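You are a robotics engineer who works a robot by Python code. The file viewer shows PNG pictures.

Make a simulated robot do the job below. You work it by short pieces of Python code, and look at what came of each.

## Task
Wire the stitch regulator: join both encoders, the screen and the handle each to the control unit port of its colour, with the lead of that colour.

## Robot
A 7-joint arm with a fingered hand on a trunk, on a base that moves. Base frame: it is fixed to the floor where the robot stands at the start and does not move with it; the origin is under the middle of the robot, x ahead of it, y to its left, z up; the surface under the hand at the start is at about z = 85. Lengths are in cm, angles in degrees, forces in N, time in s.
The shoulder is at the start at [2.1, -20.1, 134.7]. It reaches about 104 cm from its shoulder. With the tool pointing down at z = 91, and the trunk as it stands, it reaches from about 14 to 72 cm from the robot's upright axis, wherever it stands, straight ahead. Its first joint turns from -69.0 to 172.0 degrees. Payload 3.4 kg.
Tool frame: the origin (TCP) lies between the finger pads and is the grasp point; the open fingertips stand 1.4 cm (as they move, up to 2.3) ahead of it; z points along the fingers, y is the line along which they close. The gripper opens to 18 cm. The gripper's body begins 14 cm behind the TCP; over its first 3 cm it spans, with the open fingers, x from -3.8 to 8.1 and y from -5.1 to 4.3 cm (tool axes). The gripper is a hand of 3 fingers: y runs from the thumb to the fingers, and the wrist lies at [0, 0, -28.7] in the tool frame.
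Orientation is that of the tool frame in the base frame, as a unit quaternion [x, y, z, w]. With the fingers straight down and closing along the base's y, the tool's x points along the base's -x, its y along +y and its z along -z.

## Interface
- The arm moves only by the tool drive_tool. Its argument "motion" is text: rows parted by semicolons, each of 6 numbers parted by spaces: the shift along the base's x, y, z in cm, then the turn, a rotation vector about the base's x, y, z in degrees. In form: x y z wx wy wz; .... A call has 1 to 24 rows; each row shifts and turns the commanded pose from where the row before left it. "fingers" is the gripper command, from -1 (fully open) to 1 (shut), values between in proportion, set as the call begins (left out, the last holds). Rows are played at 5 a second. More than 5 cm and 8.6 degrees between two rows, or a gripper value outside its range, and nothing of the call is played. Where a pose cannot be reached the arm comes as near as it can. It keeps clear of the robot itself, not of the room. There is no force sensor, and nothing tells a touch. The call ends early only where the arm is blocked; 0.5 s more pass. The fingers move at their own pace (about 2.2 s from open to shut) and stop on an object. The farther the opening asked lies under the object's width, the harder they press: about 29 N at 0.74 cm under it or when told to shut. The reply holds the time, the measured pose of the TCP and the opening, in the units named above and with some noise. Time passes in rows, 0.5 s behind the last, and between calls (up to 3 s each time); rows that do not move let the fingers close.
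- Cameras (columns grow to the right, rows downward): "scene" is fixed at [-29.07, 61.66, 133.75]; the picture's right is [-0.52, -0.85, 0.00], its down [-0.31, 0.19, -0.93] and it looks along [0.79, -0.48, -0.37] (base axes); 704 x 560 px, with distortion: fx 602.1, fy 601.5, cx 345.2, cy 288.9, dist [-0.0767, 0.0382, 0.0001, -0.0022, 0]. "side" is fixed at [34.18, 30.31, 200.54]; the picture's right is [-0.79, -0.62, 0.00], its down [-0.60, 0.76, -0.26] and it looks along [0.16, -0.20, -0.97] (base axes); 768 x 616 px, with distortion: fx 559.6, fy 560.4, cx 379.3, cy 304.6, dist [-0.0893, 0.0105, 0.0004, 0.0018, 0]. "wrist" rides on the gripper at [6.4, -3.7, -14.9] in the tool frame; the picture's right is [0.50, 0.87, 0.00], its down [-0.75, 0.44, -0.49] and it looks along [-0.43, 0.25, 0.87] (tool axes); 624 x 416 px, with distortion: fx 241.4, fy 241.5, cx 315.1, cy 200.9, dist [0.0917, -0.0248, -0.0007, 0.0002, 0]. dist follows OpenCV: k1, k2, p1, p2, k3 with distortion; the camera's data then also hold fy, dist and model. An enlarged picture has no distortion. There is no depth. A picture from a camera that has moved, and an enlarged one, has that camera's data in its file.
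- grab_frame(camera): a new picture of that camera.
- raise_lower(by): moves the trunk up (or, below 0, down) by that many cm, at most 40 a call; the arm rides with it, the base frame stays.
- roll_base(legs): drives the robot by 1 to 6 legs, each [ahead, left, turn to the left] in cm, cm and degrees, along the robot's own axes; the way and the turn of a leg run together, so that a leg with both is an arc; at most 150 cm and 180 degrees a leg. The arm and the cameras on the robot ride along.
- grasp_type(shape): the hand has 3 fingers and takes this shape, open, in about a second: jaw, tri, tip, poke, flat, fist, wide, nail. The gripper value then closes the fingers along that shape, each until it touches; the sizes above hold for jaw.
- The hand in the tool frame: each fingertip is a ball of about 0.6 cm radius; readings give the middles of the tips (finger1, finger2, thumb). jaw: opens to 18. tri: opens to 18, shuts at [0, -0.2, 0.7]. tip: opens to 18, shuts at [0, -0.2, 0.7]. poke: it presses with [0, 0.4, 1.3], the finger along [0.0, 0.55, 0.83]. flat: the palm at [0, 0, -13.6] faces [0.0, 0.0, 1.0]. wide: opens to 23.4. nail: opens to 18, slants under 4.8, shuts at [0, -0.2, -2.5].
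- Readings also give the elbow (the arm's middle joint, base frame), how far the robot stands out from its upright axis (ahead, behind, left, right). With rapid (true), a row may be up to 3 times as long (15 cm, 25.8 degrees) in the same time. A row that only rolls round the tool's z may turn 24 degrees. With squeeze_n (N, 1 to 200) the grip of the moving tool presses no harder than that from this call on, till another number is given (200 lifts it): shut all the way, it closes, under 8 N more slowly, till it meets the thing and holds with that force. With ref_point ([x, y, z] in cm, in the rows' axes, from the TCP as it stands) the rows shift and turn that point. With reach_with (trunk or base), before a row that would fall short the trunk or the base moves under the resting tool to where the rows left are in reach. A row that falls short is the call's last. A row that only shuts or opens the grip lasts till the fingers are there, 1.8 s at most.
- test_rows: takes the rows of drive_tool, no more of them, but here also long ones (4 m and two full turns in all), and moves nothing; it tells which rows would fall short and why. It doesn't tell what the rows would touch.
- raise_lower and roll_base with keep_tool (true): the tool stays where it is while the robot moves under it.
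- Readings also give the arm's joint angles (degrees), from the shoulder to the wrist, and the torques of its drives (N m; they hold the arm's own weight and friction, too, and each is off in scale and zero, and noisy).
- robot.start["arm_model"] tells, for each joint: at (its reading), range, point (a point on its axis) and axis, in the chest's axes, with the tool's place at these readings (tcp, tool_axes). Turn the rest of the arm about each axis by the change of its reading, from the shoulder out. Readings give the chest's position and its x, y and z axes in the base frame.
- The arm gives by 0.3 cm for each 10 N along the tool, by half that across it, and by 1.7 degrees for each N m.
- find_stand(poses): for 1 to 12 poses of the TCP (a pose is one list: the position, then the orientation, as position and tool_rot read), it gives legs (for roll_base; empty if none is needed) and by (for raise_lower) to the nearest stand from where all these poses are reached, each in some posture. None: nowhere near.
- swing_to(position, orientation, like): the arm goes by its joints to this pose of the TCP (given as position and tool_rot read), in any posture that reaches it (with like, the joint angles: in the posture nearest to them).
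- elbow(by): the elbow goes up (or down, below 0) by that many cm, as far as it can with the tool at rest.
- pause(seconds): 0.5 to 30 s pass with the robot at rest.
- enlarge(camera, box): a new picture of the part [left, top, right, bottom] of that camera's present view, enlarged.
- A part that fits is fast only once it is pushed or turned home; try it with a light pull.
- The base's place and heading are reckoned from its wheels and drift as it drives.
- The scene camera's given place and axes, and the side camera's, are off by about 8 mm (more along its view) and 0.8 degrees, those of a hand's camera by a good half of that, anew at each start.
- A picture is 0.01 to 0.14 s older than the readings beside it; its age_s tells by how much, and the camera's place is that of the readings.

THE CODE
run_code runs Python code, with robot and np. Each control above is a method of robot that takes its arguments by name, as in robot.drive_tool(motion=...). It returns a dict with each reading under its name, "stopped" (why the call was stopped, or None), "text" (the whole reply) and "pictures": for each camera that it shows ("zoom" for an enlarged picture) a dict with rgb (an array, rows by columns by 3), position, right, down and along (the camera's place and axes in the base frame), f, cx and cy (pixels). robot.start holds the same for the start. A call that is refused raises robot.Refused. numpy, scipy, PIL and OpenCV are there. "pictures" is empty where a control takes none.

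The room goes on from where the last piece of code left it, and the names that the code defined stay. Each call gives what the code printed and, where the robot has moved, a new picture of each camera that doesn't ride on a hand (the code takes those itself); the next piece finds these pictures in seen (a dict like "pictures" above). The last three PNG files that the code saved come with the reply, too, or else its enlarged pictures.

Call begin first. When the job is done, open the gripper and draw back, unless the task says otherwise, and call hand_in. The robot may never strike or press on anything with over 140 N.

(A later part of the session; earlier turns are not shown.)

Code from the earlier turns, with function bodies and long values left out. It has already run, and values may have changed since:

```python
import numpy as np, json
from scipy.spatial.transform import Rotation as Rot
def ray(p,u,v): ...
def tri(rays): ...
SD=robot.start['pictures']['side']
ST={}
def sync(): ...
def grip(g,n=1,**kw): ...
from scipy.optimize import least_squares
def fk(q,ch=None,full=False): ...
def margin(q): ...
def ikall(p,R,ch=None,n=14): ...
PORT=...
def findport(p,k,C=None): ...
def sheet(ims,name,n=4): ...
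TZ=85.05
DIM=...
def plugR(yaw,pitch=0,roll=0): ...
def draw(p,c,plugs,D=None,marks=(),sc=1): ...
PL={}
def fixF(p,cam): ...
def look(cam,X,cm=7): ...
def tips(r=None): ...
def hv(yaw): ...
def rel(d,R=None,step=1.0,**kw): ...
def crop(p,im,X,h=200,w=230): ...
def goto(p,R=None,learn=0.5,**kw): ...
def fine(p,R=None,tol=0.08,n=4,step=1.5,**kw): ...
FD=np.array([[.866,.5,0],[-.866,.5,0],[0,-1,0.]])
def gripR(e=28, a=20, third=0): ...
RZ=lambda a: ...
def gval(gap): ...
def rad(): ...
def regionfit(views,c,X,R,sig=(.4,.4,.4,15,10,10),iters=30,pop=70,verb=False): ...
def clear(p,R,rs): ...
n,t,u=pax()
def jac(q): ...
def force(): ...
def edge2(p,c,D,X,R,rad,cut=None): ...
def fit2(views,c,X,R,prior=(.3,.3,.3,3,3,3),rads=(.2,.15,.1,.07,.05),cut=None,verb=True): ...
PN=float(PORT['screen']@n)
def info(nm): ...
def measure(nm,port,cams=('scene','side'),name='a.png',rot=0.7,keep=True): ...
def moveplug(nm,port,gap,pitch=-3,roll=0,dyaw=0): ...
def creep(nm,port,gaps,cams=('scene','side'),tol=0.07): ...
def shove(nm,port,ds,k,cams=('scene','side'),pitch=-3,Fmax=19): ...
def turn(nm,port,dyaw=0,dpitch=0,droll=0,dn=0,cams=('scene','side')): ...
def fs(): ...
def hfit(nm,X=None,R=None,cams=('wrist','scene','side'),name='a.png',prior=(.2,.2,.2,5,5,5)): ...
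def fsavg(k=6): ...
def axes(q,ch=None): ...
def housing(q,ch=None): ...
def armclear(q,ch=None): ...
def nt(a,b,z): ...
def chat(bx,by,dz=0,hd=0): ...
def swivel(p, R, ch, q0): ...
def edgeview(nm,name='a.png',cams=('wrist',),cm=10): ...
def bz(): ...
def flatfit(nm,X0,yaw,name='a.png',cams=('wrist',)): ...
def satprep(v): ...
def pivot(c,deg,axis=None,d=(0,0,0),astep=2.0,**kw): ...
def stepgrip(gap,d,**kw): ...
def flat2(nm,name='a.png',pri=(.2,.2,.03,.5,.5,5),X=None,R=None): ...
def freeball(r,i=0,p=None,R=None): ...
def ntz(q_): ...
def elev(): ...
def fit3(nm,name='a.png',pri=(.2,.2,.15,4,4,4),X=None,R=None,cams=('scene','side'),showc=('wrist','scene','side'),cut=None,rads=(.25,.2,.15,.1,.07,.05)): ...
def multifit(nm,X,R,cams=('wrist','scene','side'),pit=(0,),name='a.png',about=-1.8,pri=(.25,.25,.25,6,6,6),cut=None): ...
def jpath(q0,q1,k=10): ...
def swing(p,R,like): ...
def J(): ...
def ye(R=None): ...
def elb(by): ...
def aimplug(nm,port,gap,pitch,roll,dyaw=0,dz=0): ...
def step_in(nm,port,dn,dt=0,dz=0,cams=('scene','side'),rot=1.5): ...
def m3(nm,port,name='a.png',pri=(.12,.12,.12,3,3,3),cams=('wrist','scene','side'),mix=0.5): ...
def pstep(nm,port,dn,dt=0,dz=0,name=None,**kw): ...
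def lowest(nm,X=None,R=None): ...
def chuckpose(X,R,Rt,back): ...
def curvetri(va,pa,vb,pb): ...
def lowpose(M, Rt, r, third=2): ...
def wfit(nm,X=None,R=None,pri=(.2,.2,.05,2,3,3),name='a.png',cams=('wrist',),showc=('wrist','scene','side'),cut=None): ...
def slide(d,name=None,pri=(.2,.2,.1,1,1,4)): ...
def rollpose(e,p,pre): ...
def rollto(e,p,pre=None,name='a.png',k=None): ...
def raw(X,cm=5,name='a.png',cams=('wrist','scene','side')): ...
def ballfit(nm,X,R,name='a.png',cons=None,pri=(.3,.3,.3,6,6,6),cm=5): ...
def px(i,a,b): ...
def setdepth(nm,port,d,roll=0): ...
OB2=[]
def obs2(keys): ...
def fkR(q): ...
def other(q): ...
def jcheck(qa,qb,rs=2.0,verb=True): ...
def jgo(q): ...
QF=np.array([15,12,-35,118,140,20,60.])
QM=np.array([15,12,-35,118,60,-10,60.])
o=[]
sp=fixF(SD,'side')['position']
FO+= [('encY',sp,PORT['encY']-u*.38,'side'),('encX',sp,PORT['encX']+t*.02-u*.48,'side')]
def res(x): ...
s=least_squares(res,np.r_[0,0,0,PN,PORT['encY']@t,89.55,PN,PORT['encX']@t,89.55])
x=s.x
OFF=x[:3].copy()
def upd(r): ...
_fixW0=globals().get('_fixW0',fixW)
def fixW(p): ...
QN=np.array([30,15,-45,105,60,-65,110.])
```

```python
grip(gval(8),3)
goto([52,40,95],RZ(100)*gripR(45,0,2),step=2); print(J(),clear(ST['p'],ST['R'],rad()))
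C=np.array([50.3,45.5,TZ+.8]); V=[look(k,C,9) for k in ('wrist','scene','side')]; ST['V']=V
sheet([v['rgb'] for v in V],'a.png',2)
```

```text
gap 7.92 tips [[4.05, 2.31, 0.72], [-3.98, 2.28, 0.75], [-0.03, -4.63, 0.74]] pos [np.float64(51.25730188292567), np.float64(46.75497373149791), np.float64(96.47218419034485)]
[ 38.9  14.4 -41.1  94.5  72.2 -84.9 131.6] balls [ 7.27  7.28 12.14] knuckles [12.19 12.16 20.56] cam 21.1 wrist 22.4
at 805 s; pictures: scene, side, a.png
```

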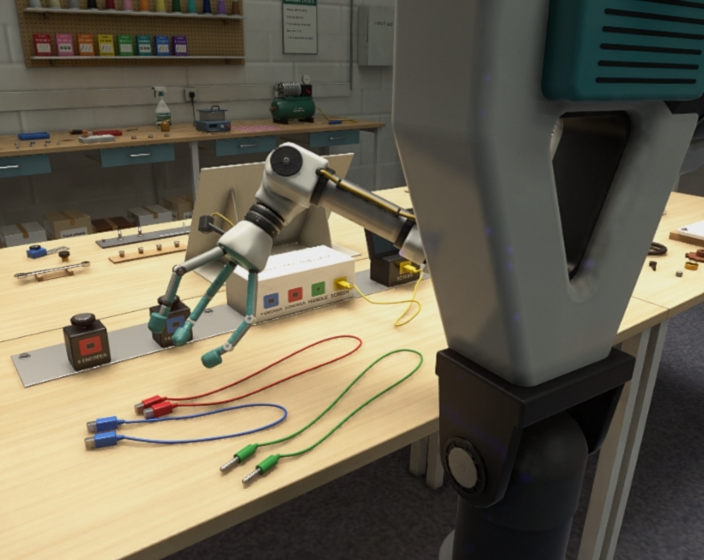

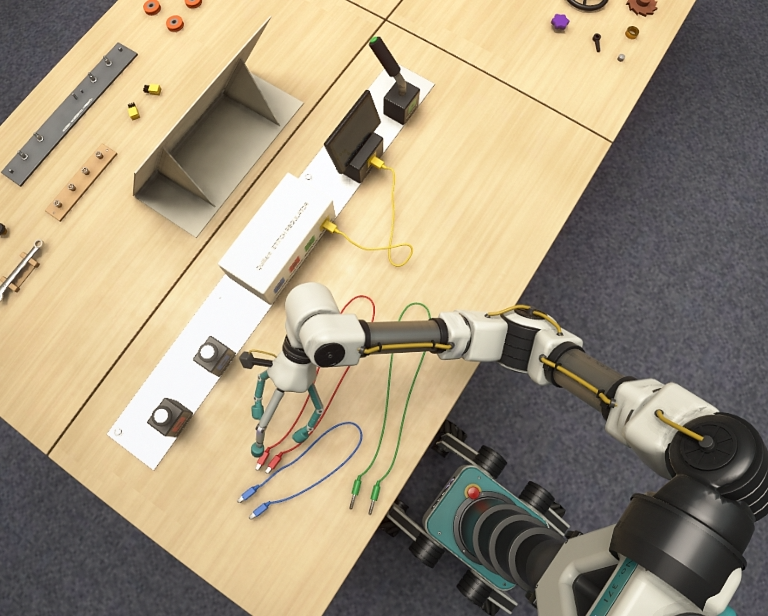

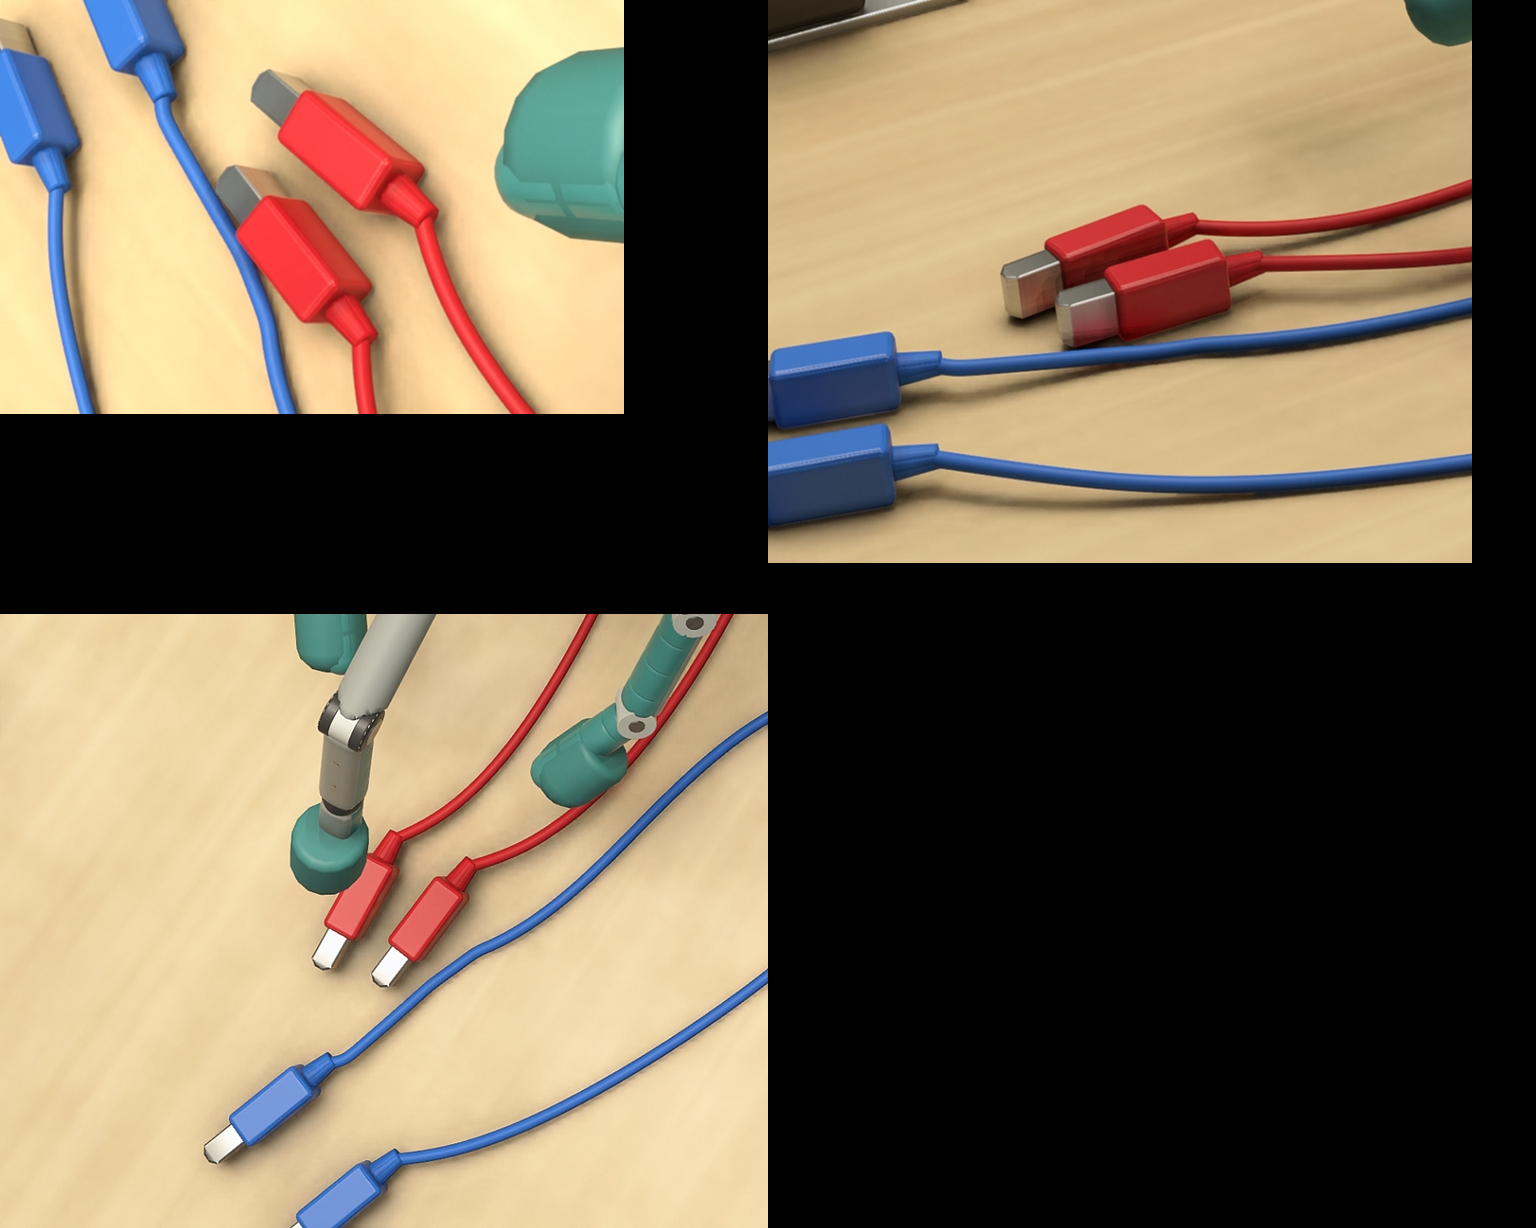

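```python
def tripx(V,pts): return tri([ray(v,*p) for v,p in zip(V,pts) if p is not None])
for nm,ft,rr in (('r1',[(262,90),(1012-768,292),(323,965-614)],[(428,220),(1196-768,222),(397,835-614)]),('r2',[(230,185),(1066-768,318),(382,983-614)],[(368,338),(1262-768,260),(469,862-614)])):
    A,e1=tripx(V,ft); B,e2=tripx(V,rr); d=A-B; yaw=np.degrees(np.arctan2(d[1],d[0])); print(nm,A,B,e1,e2,np.linalg.norm(d),yaw)
    X=B+hv(yaw)*3.71; X[2]=TZ+.785; PL[nm]=(X,plugR(yaw,0,-90))
V2=[satprep(v) for v in V]
for nm in ('r1','r2'):
    PL[nm]=fit2(V2,'r',*PL[nm],prior=(.15,.15,.05,2,2,2),rads=(.15,.1,.07,.05))
sheet([crop(v,draw(v,'r',[PL['r1'],PL['r2']]),C,h=180,w=230) for v in V],'a.png',3); print(DIM['r'])
```

```text
r1 [51.009 48.13  85.97 ] [51.995 43.241 85.83 ] [0.092, 0.067, 0.036] [0.086, 0.051, 0.1] 4.98940985004742 101.39673128778189
r2 [49.029 47.281 85.994] [49.391 42.36  85.821] [0.027, 0.027, 0.005] [0.073, 0.073, 0.075] 4.937667580185788 94.20303466824618
X [51.22  46.91  85.903] ypr [103.8   1.9 -87.6] n [55, 124, 86] rms 0.021
X [49.239 46.092 85.838] ypr [ 92.5   0.4 -93.9] n [100, 135, 78] rms 0.022
{'L': 2.71, 'W': 1.57, 'T': 1.23, 'S': 1.32, 'w': 1.2, 't': 0.8, 'rr': 0.12, 'RL': 1.0, 'r1': 0.4, 'r2': 0.27}
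at 805 s; pictures: a.png
```

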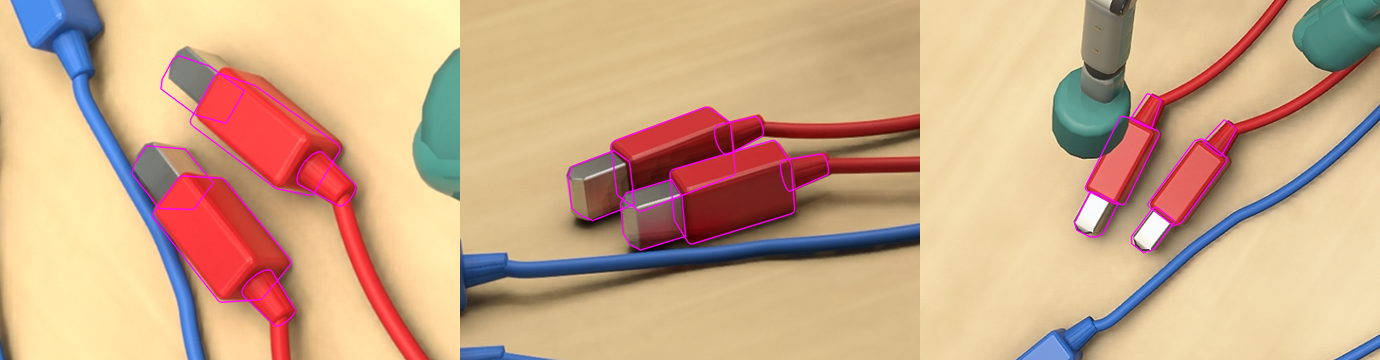

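```python
grip(gval(4.8),3)
X,R=PL['r1']; R=plugR(102,0,-90); X[2]=TZ+.785; PL['r1']=(X,R)
Rt=RZ(85)*gripR(70,0,2)*Rot.from_euler('z',-60,degrees=True)
k=int(np.argmin(Rt.apply(FD)[:,2])); print(k)
B=X-hv(102)*1.0; B[2]=TZ+1.57+.85
P=B-Rt.apply(FD[k]*3.0+[0,0,.7]); print(clear(P,Rt,3.0))
goto(P+[0,0,5],Rt,step=2); fine(P+[0,0,1.0],n=2,step=1); print(J(),fs())
X,R=wfit('r1',X,R,pri=(.2,.2,.05,1,1,1),cams=('scene','side'))
```

```text
gap 4.76 tips [[2.65, 1.51, 0.73], [-2.65, 1.53, 0.7], [-0.07, -3.1, 0.7]] pos [np.float64(52.117301882925666), np.float64(39.924973731497914), np.float64(95.00218419034485)]
1
balls [3.36 1.82 3.36] knuckles [11.61  7.98 11.61] cam 18.7 wrist 23.1
fine: err [-0.036  0.104 -0.032] bias [-0.095 -0.078 -0.059] iters 1
[ 50.5   3.5 -67.5  87.9  52.4 -84.1 106.4] r [3.05 3.06 3.1 ] s [-0.02  0.   -0.07] z [0.73 0.7  0.7 ] gap 4.74
front [-17.03  42.22   0.62] ypr [ 95.8  -3.3 -90.5] n [117, 10] | balls [[2.61, -4.44, -3.14], [-1.05, -2.69, 0.28], [3.57, -4.52, 2.13]] h [4.93 3.37 4.91]
at 810 s; pictures: scene, side, a.png
```

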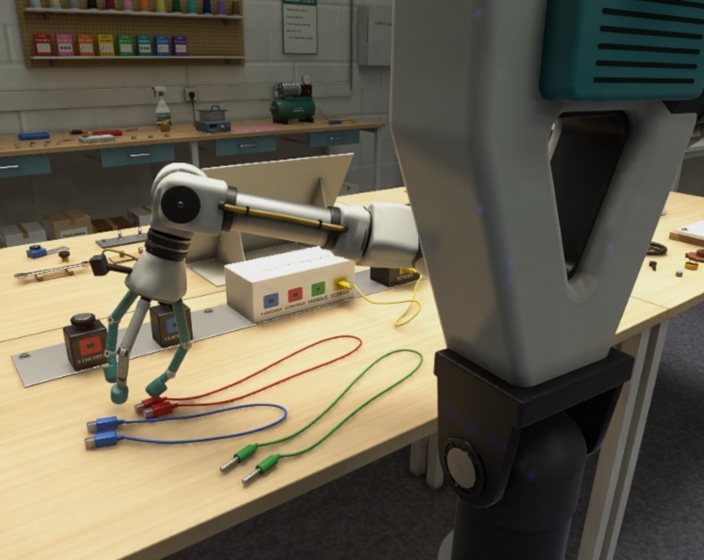

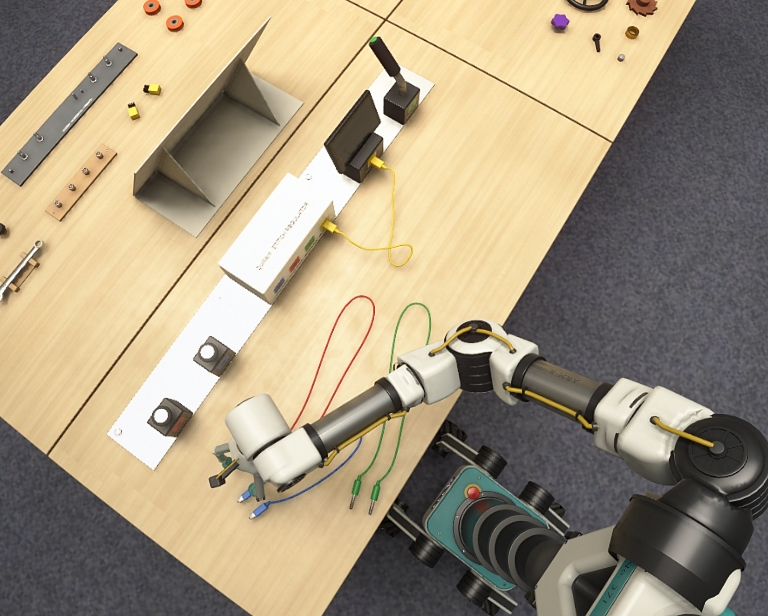

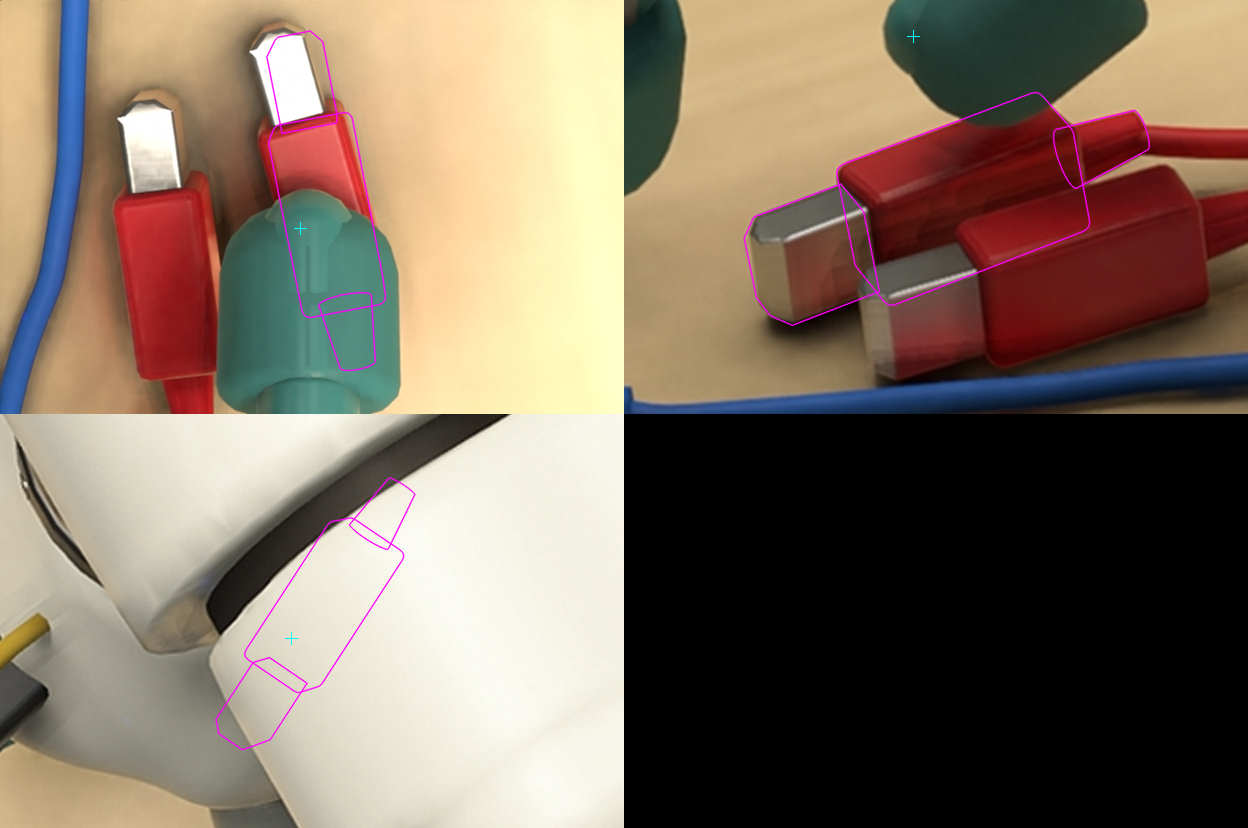

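```python
X=np.array([51.22,46.91,TZ+.785]); R=plugR(102,0,-90); PL['r1']=(X,R)
P=P+hv(85)*.95
fine(P+[0,0,.55],n=1,step=.4); rel(-u*.1); TAU0=np.array(ST['r']['joint torques'])
def Fw():
    F=force(); return F[0]*n+F[1]*t+F[2]*u
for i in range(8):
    rel(-u*.1); F=force(); print((tips()[k,2]-TZ).round(2),F,fs())
    if F[2]<-2.5: break
raw(X-hv(102)*1.2,cams=('wrist','scene'))
```

```text
fine: err [-0.229 -0.073 -0.022] bias [ 0.019 -0.042 -0.048] iters 0
2.98 [-3.5 -3.6  2.5] r [3.05 3.06 3.1 ] s [-0.02  0.   -0.07] z [0.73 0.7  0.7 ] gap 4.74
2.67 [-5.  -4.7  3.5] r [3.05 3.06 3.1 ] s [-0.02  0.   -0.07] z [0.73 0.7  0.7 ] gap 4.74
2.46 [-3.7 -3.   2.8] r [3.05 3.06 3.1 ] s [-0.02  0.   -0.07] z [0.73 0.7  0.7 ] gap 4.74
2.46 [-6.  -6.   5.1] r [3.05 3.06 3.1 ] s [-0.02  0.   -0.07] z [0.73 0.7  0.7 ] gap 4.74
2.35 [-4.  -4.8  3.5] r [3.05 3.06 3.1 ] s [-0.02  0.   -0.07] z [0.73 0.7  0.7 ] gap 4.74
2.25 [-7.6 -6.7  4.9] r [3.05 3.06 3.1 ] s [-0.02  0.   -0.07] z [0.73 0.7  0.7 ] gap 4.74
2.22 [-5.3 -4.7  2.4] r [3.05 3.06 3.1 ] s [-0.02  0.   -0.07] z [0.73 0.7  0.7 ] gap 4.75
2.19 [-3.  -2.  -0.1] r [3.05 2.94 3.1 ] s [-0.02  0.05 -0.07] z [0.73 0.71 0.7 ] gap 4.77
at 816 s; pictures: scene, side, a.png
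```

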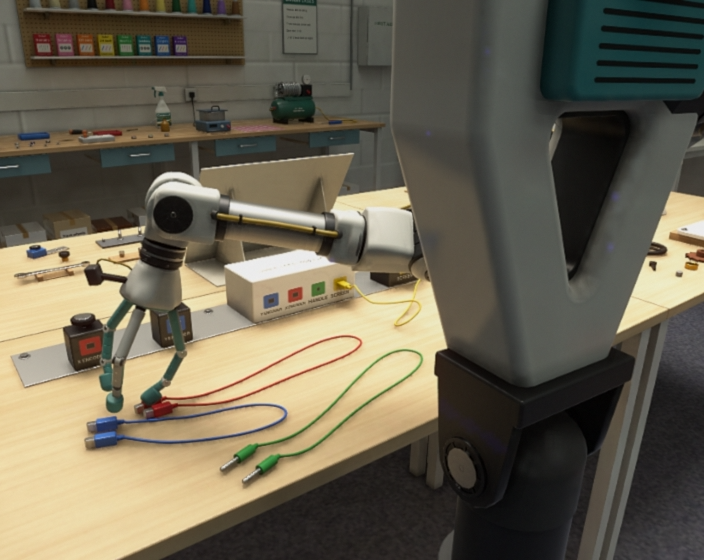

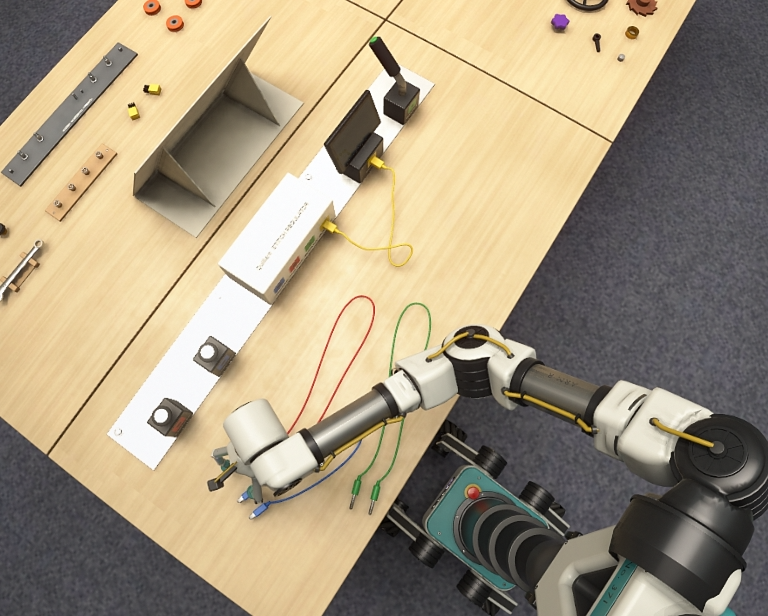

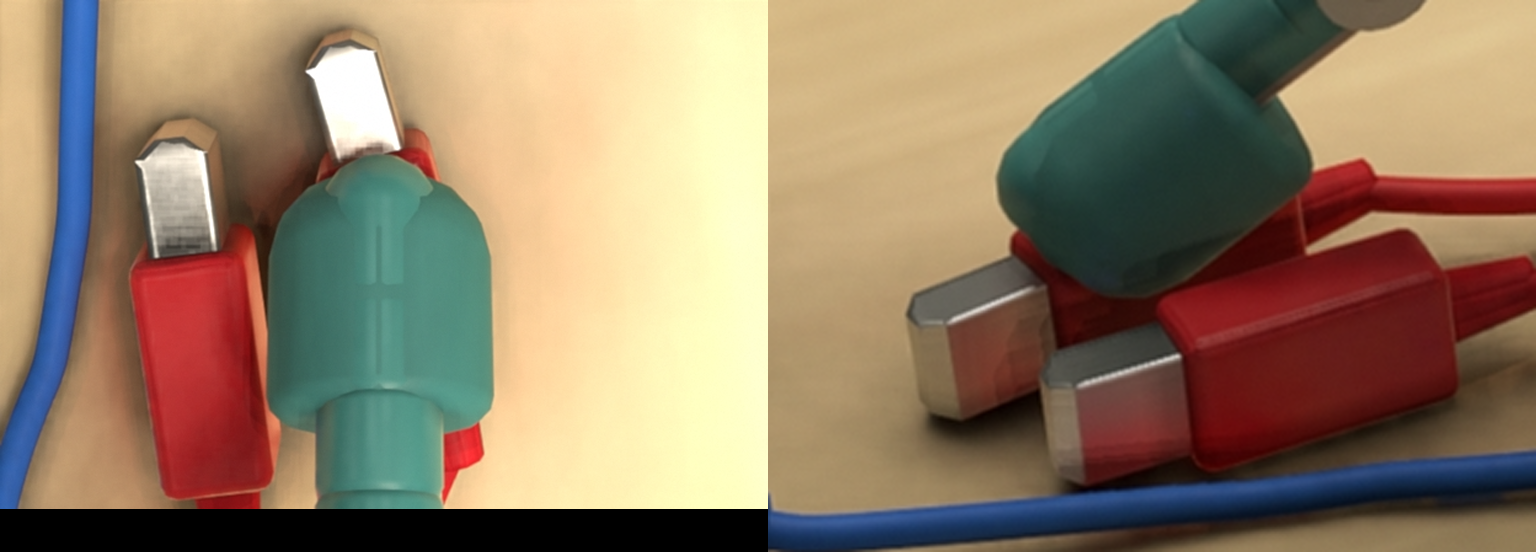

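```python
rel(hv(68)*2.0,step=.25); print((tips()[k,2]-TZ).round(2),fs())
raw(X+hv(68)*2-hv(102)*1.2,cm=7,cams=('wrist','scene'))
```

```text
1.94 r [3.05 3.11 3.1 ] s [-0.02  0.03 -0.07] z [0.73 0.77 0.7 ] gap 4.78
at 818 s; pictures: scene, side, a.png
```

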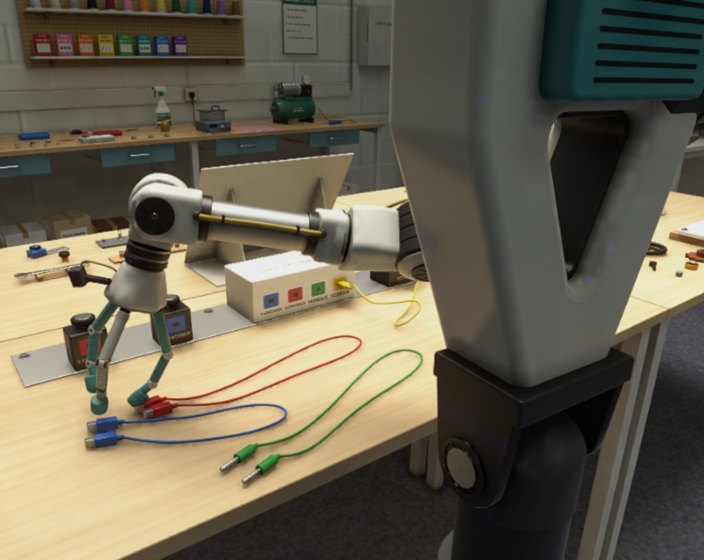

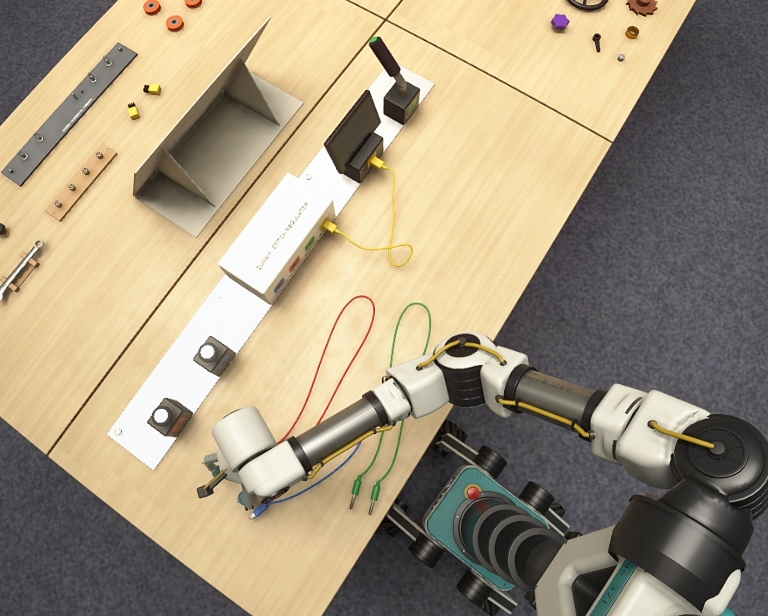

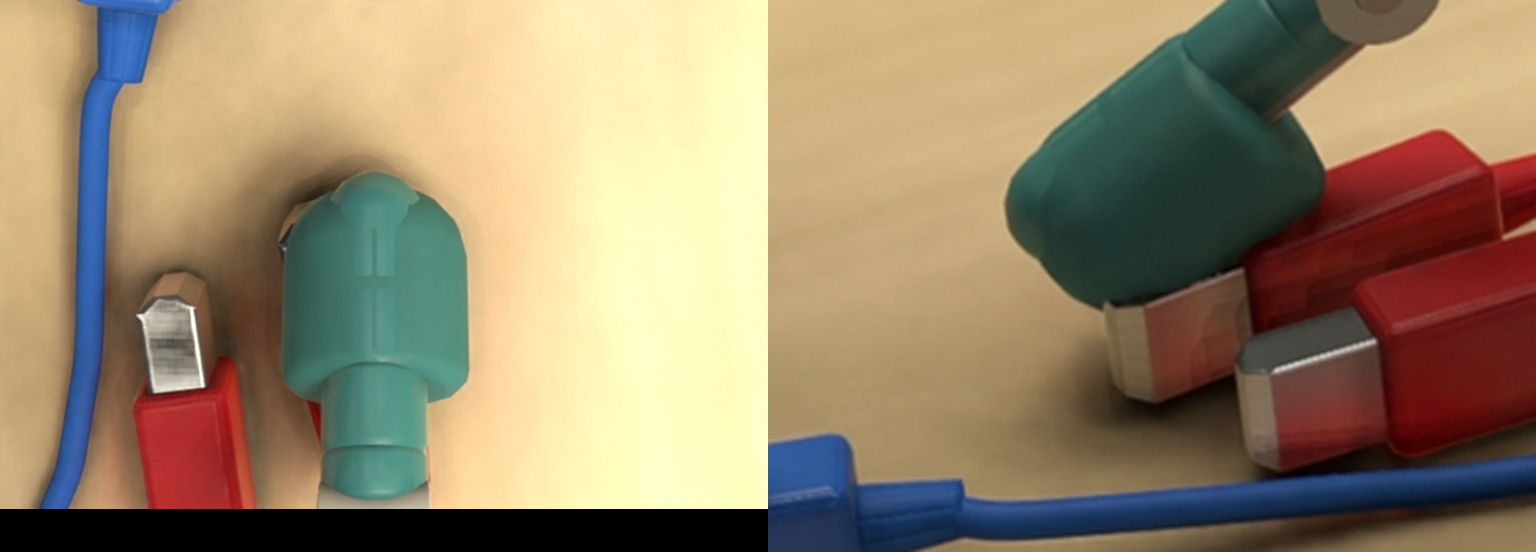

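```python
rel(u*1.8,step=.5)
Rt=RZ(82)*gripR(72,0,2)*Rot.from_euler('z',-60,degrees=True)
def ballgo(B,Rt,r=3.05,**kw): return goto(np.array(B)-Rt.apply(FD[k]*r+[0,0,.72]),Rt,**kw)
ballgo([50.6,42.6,TZ+3.2],Rt,step=1); ballgo([50.6,42.6,TZ+2.4],Rt,step=.4)
C=np.array([50.6,44,TZ+.8]); V=[satprep(look(kk,C,8)) for kk in ('wrist','scene')]; ST['V']=V
for nm in ('r1','r2'): PL[nm]=fit2(V,'r',*PL[nm],prior=(.2,.2,.03,.5,3,.5),rads=(.2,.15,.1,.07,.05))
sheet([draw(v,'r',[PL['r1'],PL['r2']],marks=tips()) for v in V],'a.png',2); print(tips()[k])
```

```text
X [51.446 46.919 85.782] ypr [100.5  -0.4 -90.1] n [78, 82] rms 0.024
X [49.277 46.071 85.811] ypr [ 91.6  -0.4 -92. ] n [86, 134] rms 0.019
[50.618 42.584 87.39 ]
at 823 s; pictures: scene, side, a.png
```

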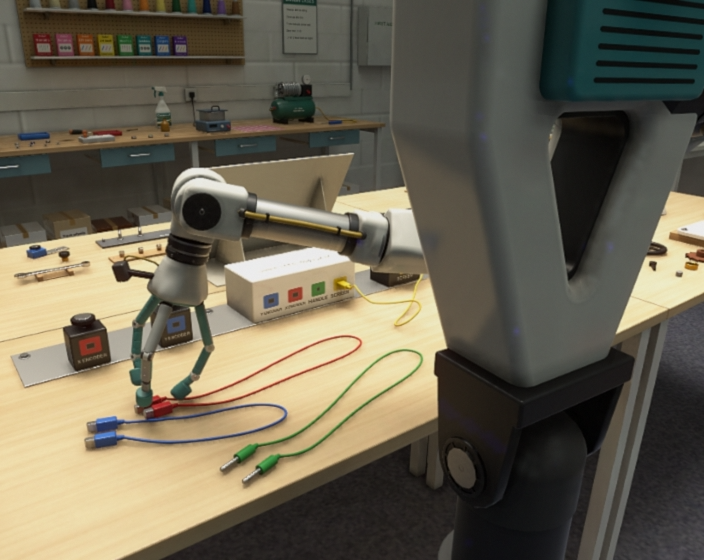

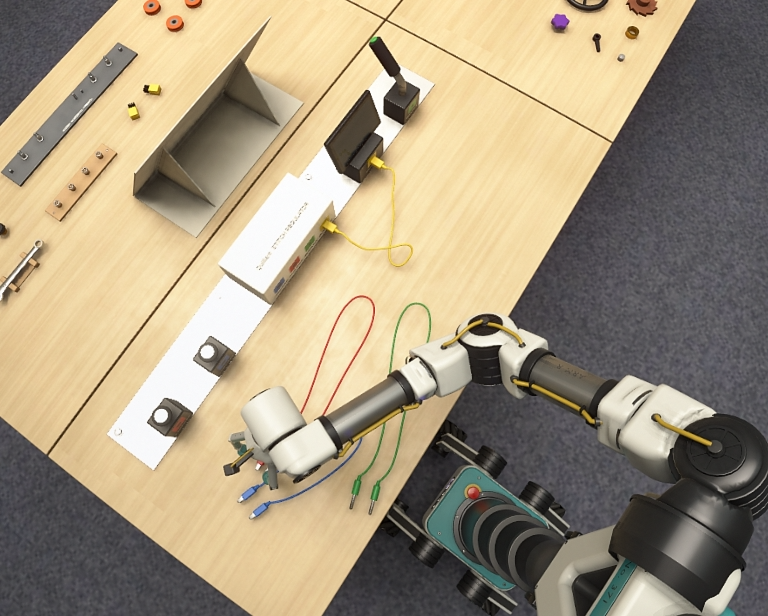

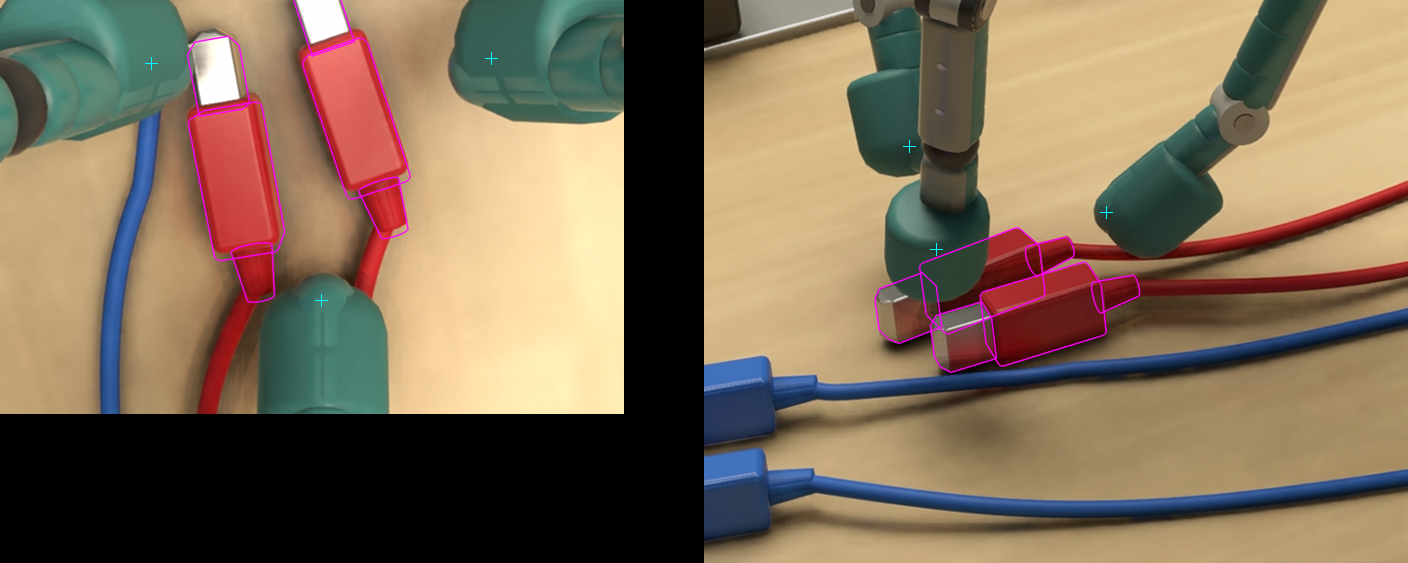

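```python
def look2(nms,C,cm=9,cams=('wrist','scene'),pri=(.4,.4,.03,.5,8,.5),name='a.png'):
    V=[satprep(look(kk,np.array(C),cm)) for kk in cams]; ST['V']=V
    sheet([draw(v,nms[0][0],[PL[m] for m in nms],marks=tips()) for v in V],name,2)
ballgo([50.7,43.1,TZ+2.2],Rt,step=.4); ballgo([50.7,43.1,TZ+1.15],Rt,step=.2); print(tips()[k],fs())
rel([1.2,.5,0],step=.2); print(tips()[k],fs())
look2(['r1','r2'],[51.5,45,TZ+.8])
```

```text
[50.507 43.017 86.205] r [3.05 3.04 3.1 ] s [-0.02  0.08 -0.07] z [0.73 0.77 0.7 ] gap 4.77
[51.717 43.557 86.165] r [3.05 3.04 3.1 ] s [-0.02  0.08 -0.07] z [0.73 0.77 0.7 ] gap 4.77
at 826 s; pictures: scene, side, a.png
```

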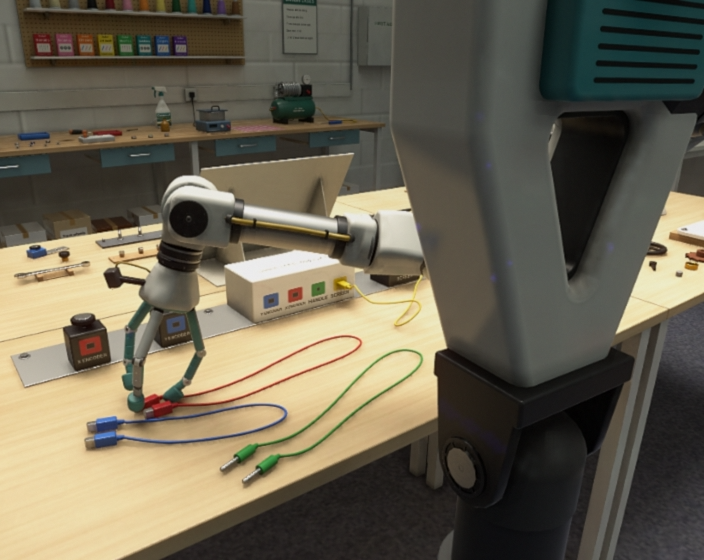

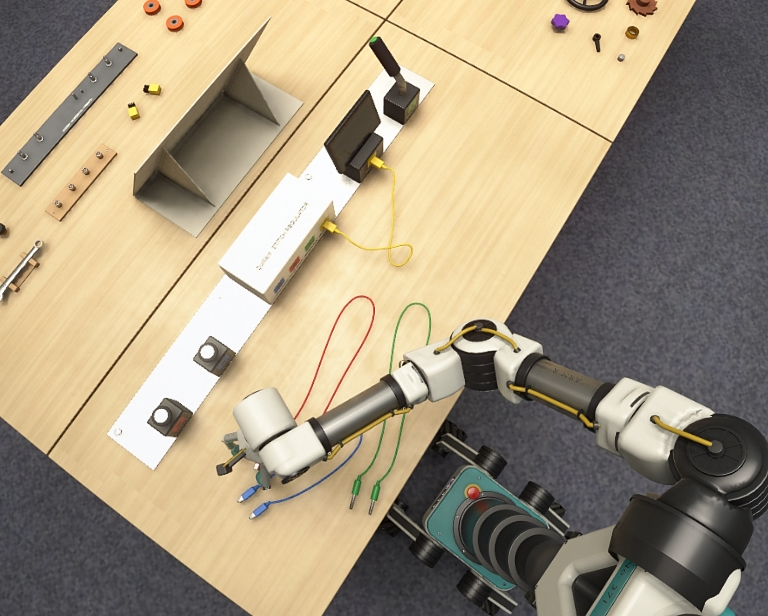

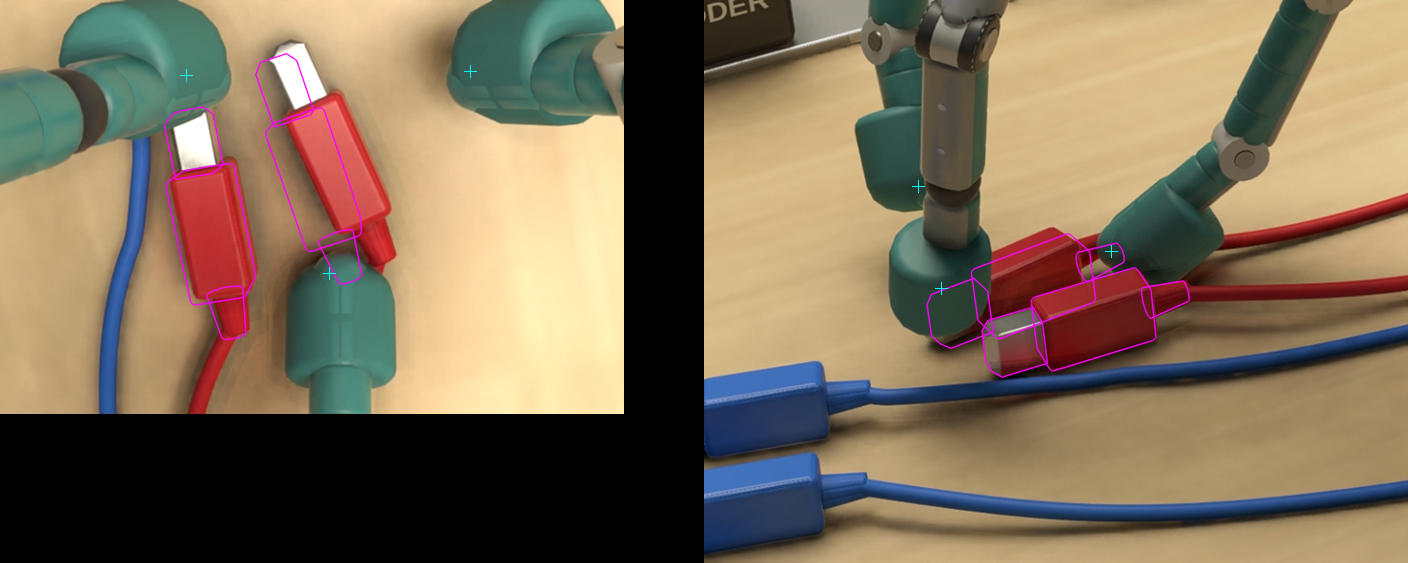

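```python
Rt=RZ(85)*gripR(63,0,2)*Rot.from_euler('z',-60,degrees=True)
ballgo([51.15,43.9,TZ+1.3],Rt,step=.2,astep=1.5)
ballgo([51.2,45.6,TZ+1.3],Rt,step=.2)
ballgo([51.8,46.9,TZ+1.3],Rt,step=.2)
ballgo([53.3,47.2,TZ+1.3],Rt,step=.2); print(tips(),fs())
look2(['r1','r2'],[52.5,46,TZ+.8])
```

```text
[[56.236 51.159 88.435]
 [53.159 47.361 86.332]
 [50.9   51.593 88.444]] r [3.05 3.04 3.1 ] s [-0.02  0.08 -0.07] z [0.73 0.77 0.7 ] gap 4.77
at 834 s; pictures: scene, side, a.png
```

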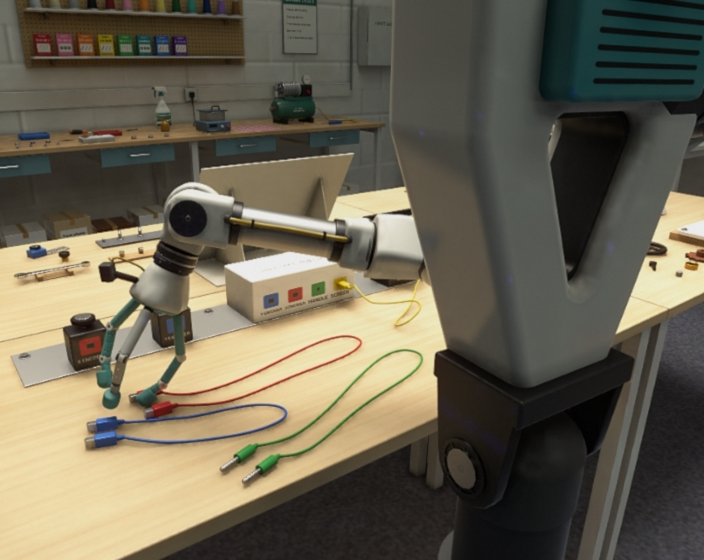

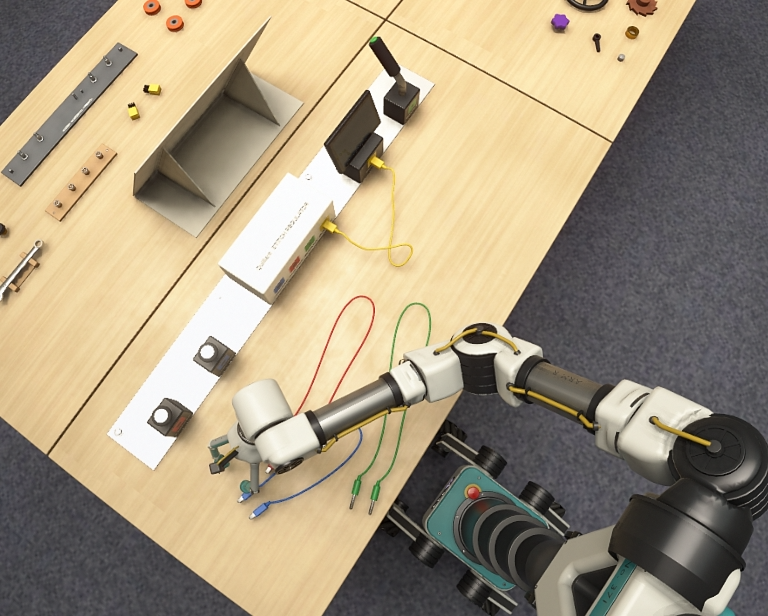

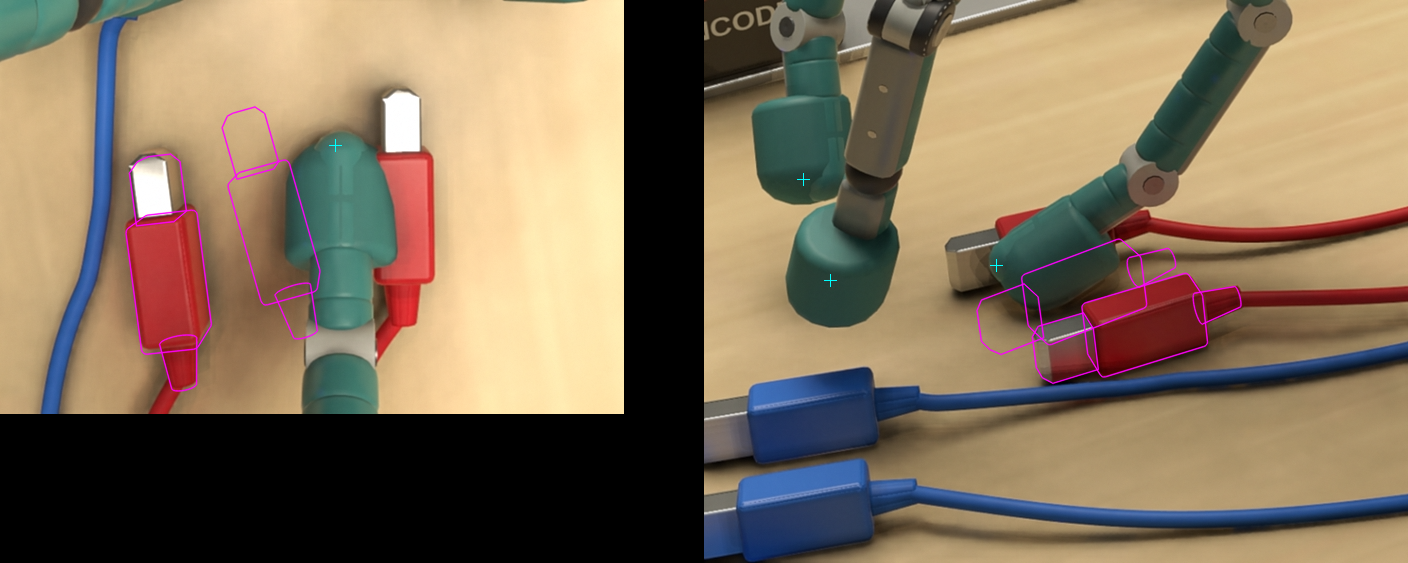

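```python
rel([-.6,0,0],step=.3); rel(u*4,step=1)
grip(gval(2.6),2)
Rt=RZ(85)*gripR(38,0,2)
X=np.array([54.8,47.1,TZ+.785]); R=plugR(85,0,-90)
def pinchP(X,yaw,e,back,h,r=1.345,z0=TZ):
    Rt=RZ(yaw)*gripR(e,0,2); M=np.r_[(X-hv(yaw)*back)[:2],z0+h]; return lowpose(M,Rt,r),Rt
P,Rt=pinchP(X,85,38,1.5,1.0); print(clear(P,Rt,1.9))
goto(P+[0,0,4.5],Rt,step=1.5); fine(P+[0,0,2.6],n=1); print(J())
V=[satprep(look(kk,X-hv(85),6)) for kk in ('wrist','scene','side')]; ST['V']=V
X,R=regionfit(V[:2],'r',X,R,(.4,.4,.02,.5,8,.5),iters=12,pop=50)
X,R=wfit('r1',X,R,pri=(.15,.15,.05,.5,3,.5),cams=('wrist','scene'))
```

```text
gap 2.46 tips [[1.56, 0.87, 0.68], [-1.72, 0.84, 0.65], [-0.04, -1.86, 0.63]] pos [np.float64(53.00730188292567), np.float64(49.46497373149791), np.float64(92.34218419034484)]
balls [0.18 0.18 2.43] knuckles [ 3.05  3.05 10.72] cam 11.9 wrist 11.6
fine: err [-0.05   0.006 -0.039] bias [-0.043 -0.015 -0.131] iters 0
[ 31.2   9.7 -41.8  90.2  62.3 -67.7 136.3]
front [-13.91  42.18   0.67] ypr [ 85.6  -0.6 -90.9] n [89, 76] | balls [[-1.7, -2.71, -1.63], [-1.69, -2.81, 1.65], [-0.06, -4.92, -0.08]] h [3.42 3.46 5.59]
at 841 s; pictures: scene, side, a.png
```

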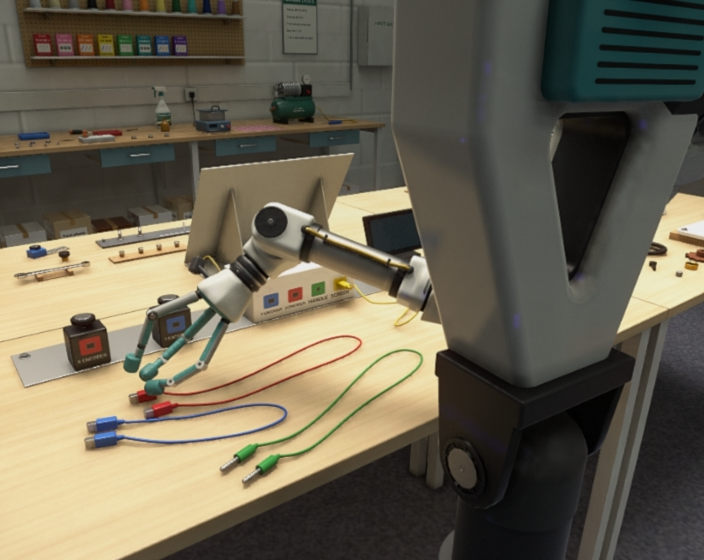

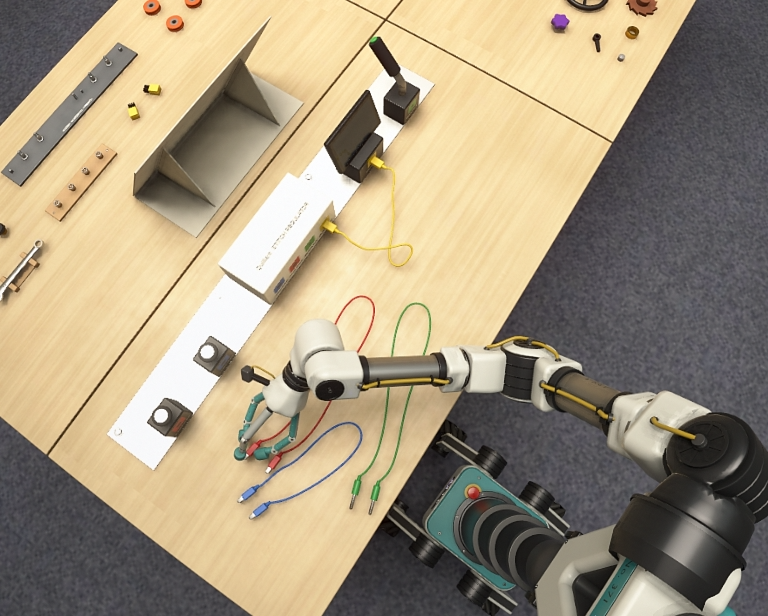

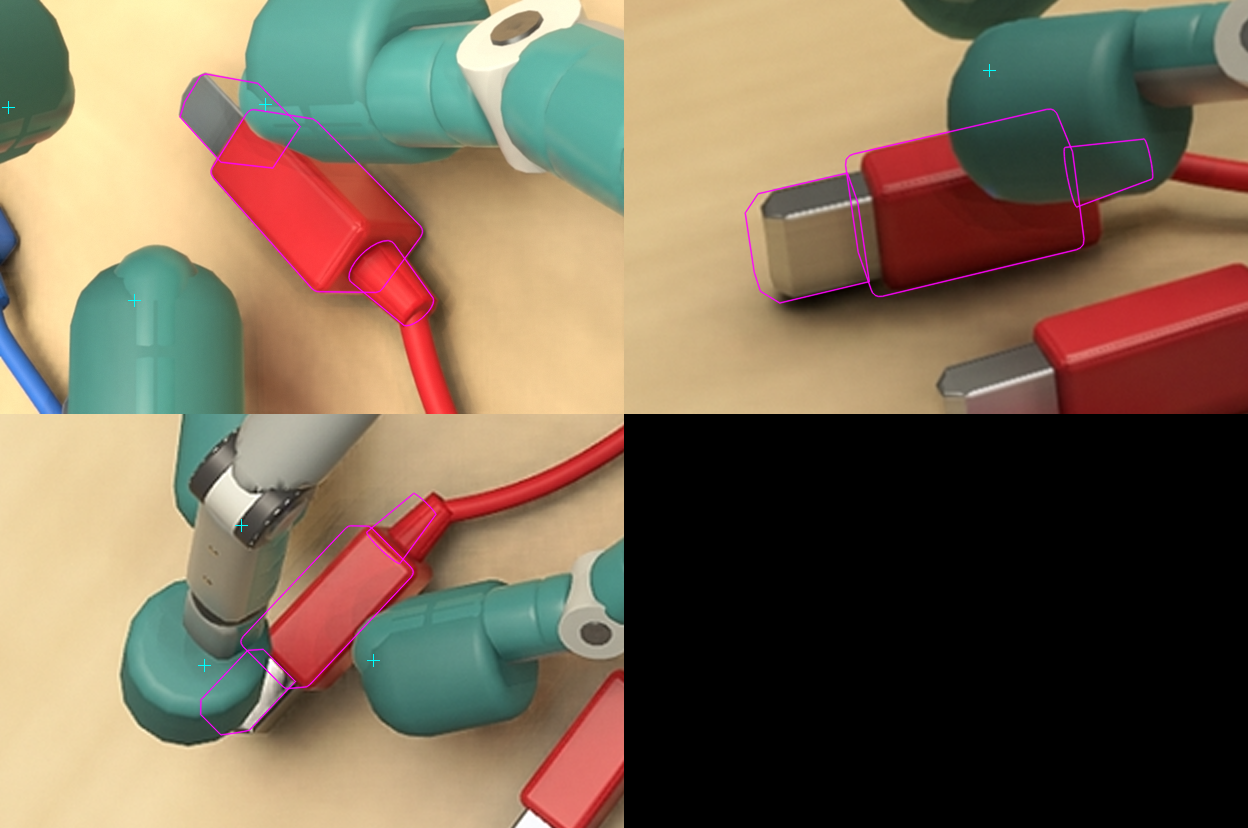

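```python
grip(gval(2.2),2)
P,Rt=pinchP(X,85.5,38,1.55,1.05)
fine(P+[0,0,.9],n=1,step=.4); X,R=wfit('r1',X,R,pri=(.15,.15,.05,.5,2,.5),name=None)
P,Rt=pinchP(X,85.5,38,1.55,1.05)
fine(P,n=2,step=.25,tol=.12); X,R=wfit('r1',X,R,pri=(.15,.15,.05,.5,2,.5)); print(fs())
```

```text
gap 2.17 tips [[1.4, 0.8, 0.75], [-1.42, 0.83, 0.68], [0.02, -1.66, 0.67]] pos [np.float64(54.617301882925666), np.float64(45.454973731497915), np.float64(89.46218419034484)]
fine: err [-0.005 -0.073 -0.099] bias [-0.04   0.021 -0.082] iters 0
front [-14.05  41.94   0.77] ypr [ 84.9   0.6 -90.9] n [93] | balls [[-1.53, -0.9, -1.61], [-1.53, -0.95, 1.34], [0.09, -2.92, -0.17]] h [1.68 1.68 3.69]
fine: err [-0.033  0.08  -0.009] bias [-0.037 -0.069 -0.018] iters 1
front [-14.01  42.04   0.76] ypr [ 85.4   0.5 -90.8] n [80] | balls [[-1.78, -0.1, -1.42], [-1.74, -0.15, 1.53], [-0.14, -2.12, 0.01]] h [0.87 0.87 2.88]
r [1.74 1.72 1.66] s [ 0.06 -0.04  0.02] z [0.66 0.68 0.67] gap 2.13
at 845 s; pictures: scene, side, a.png
```

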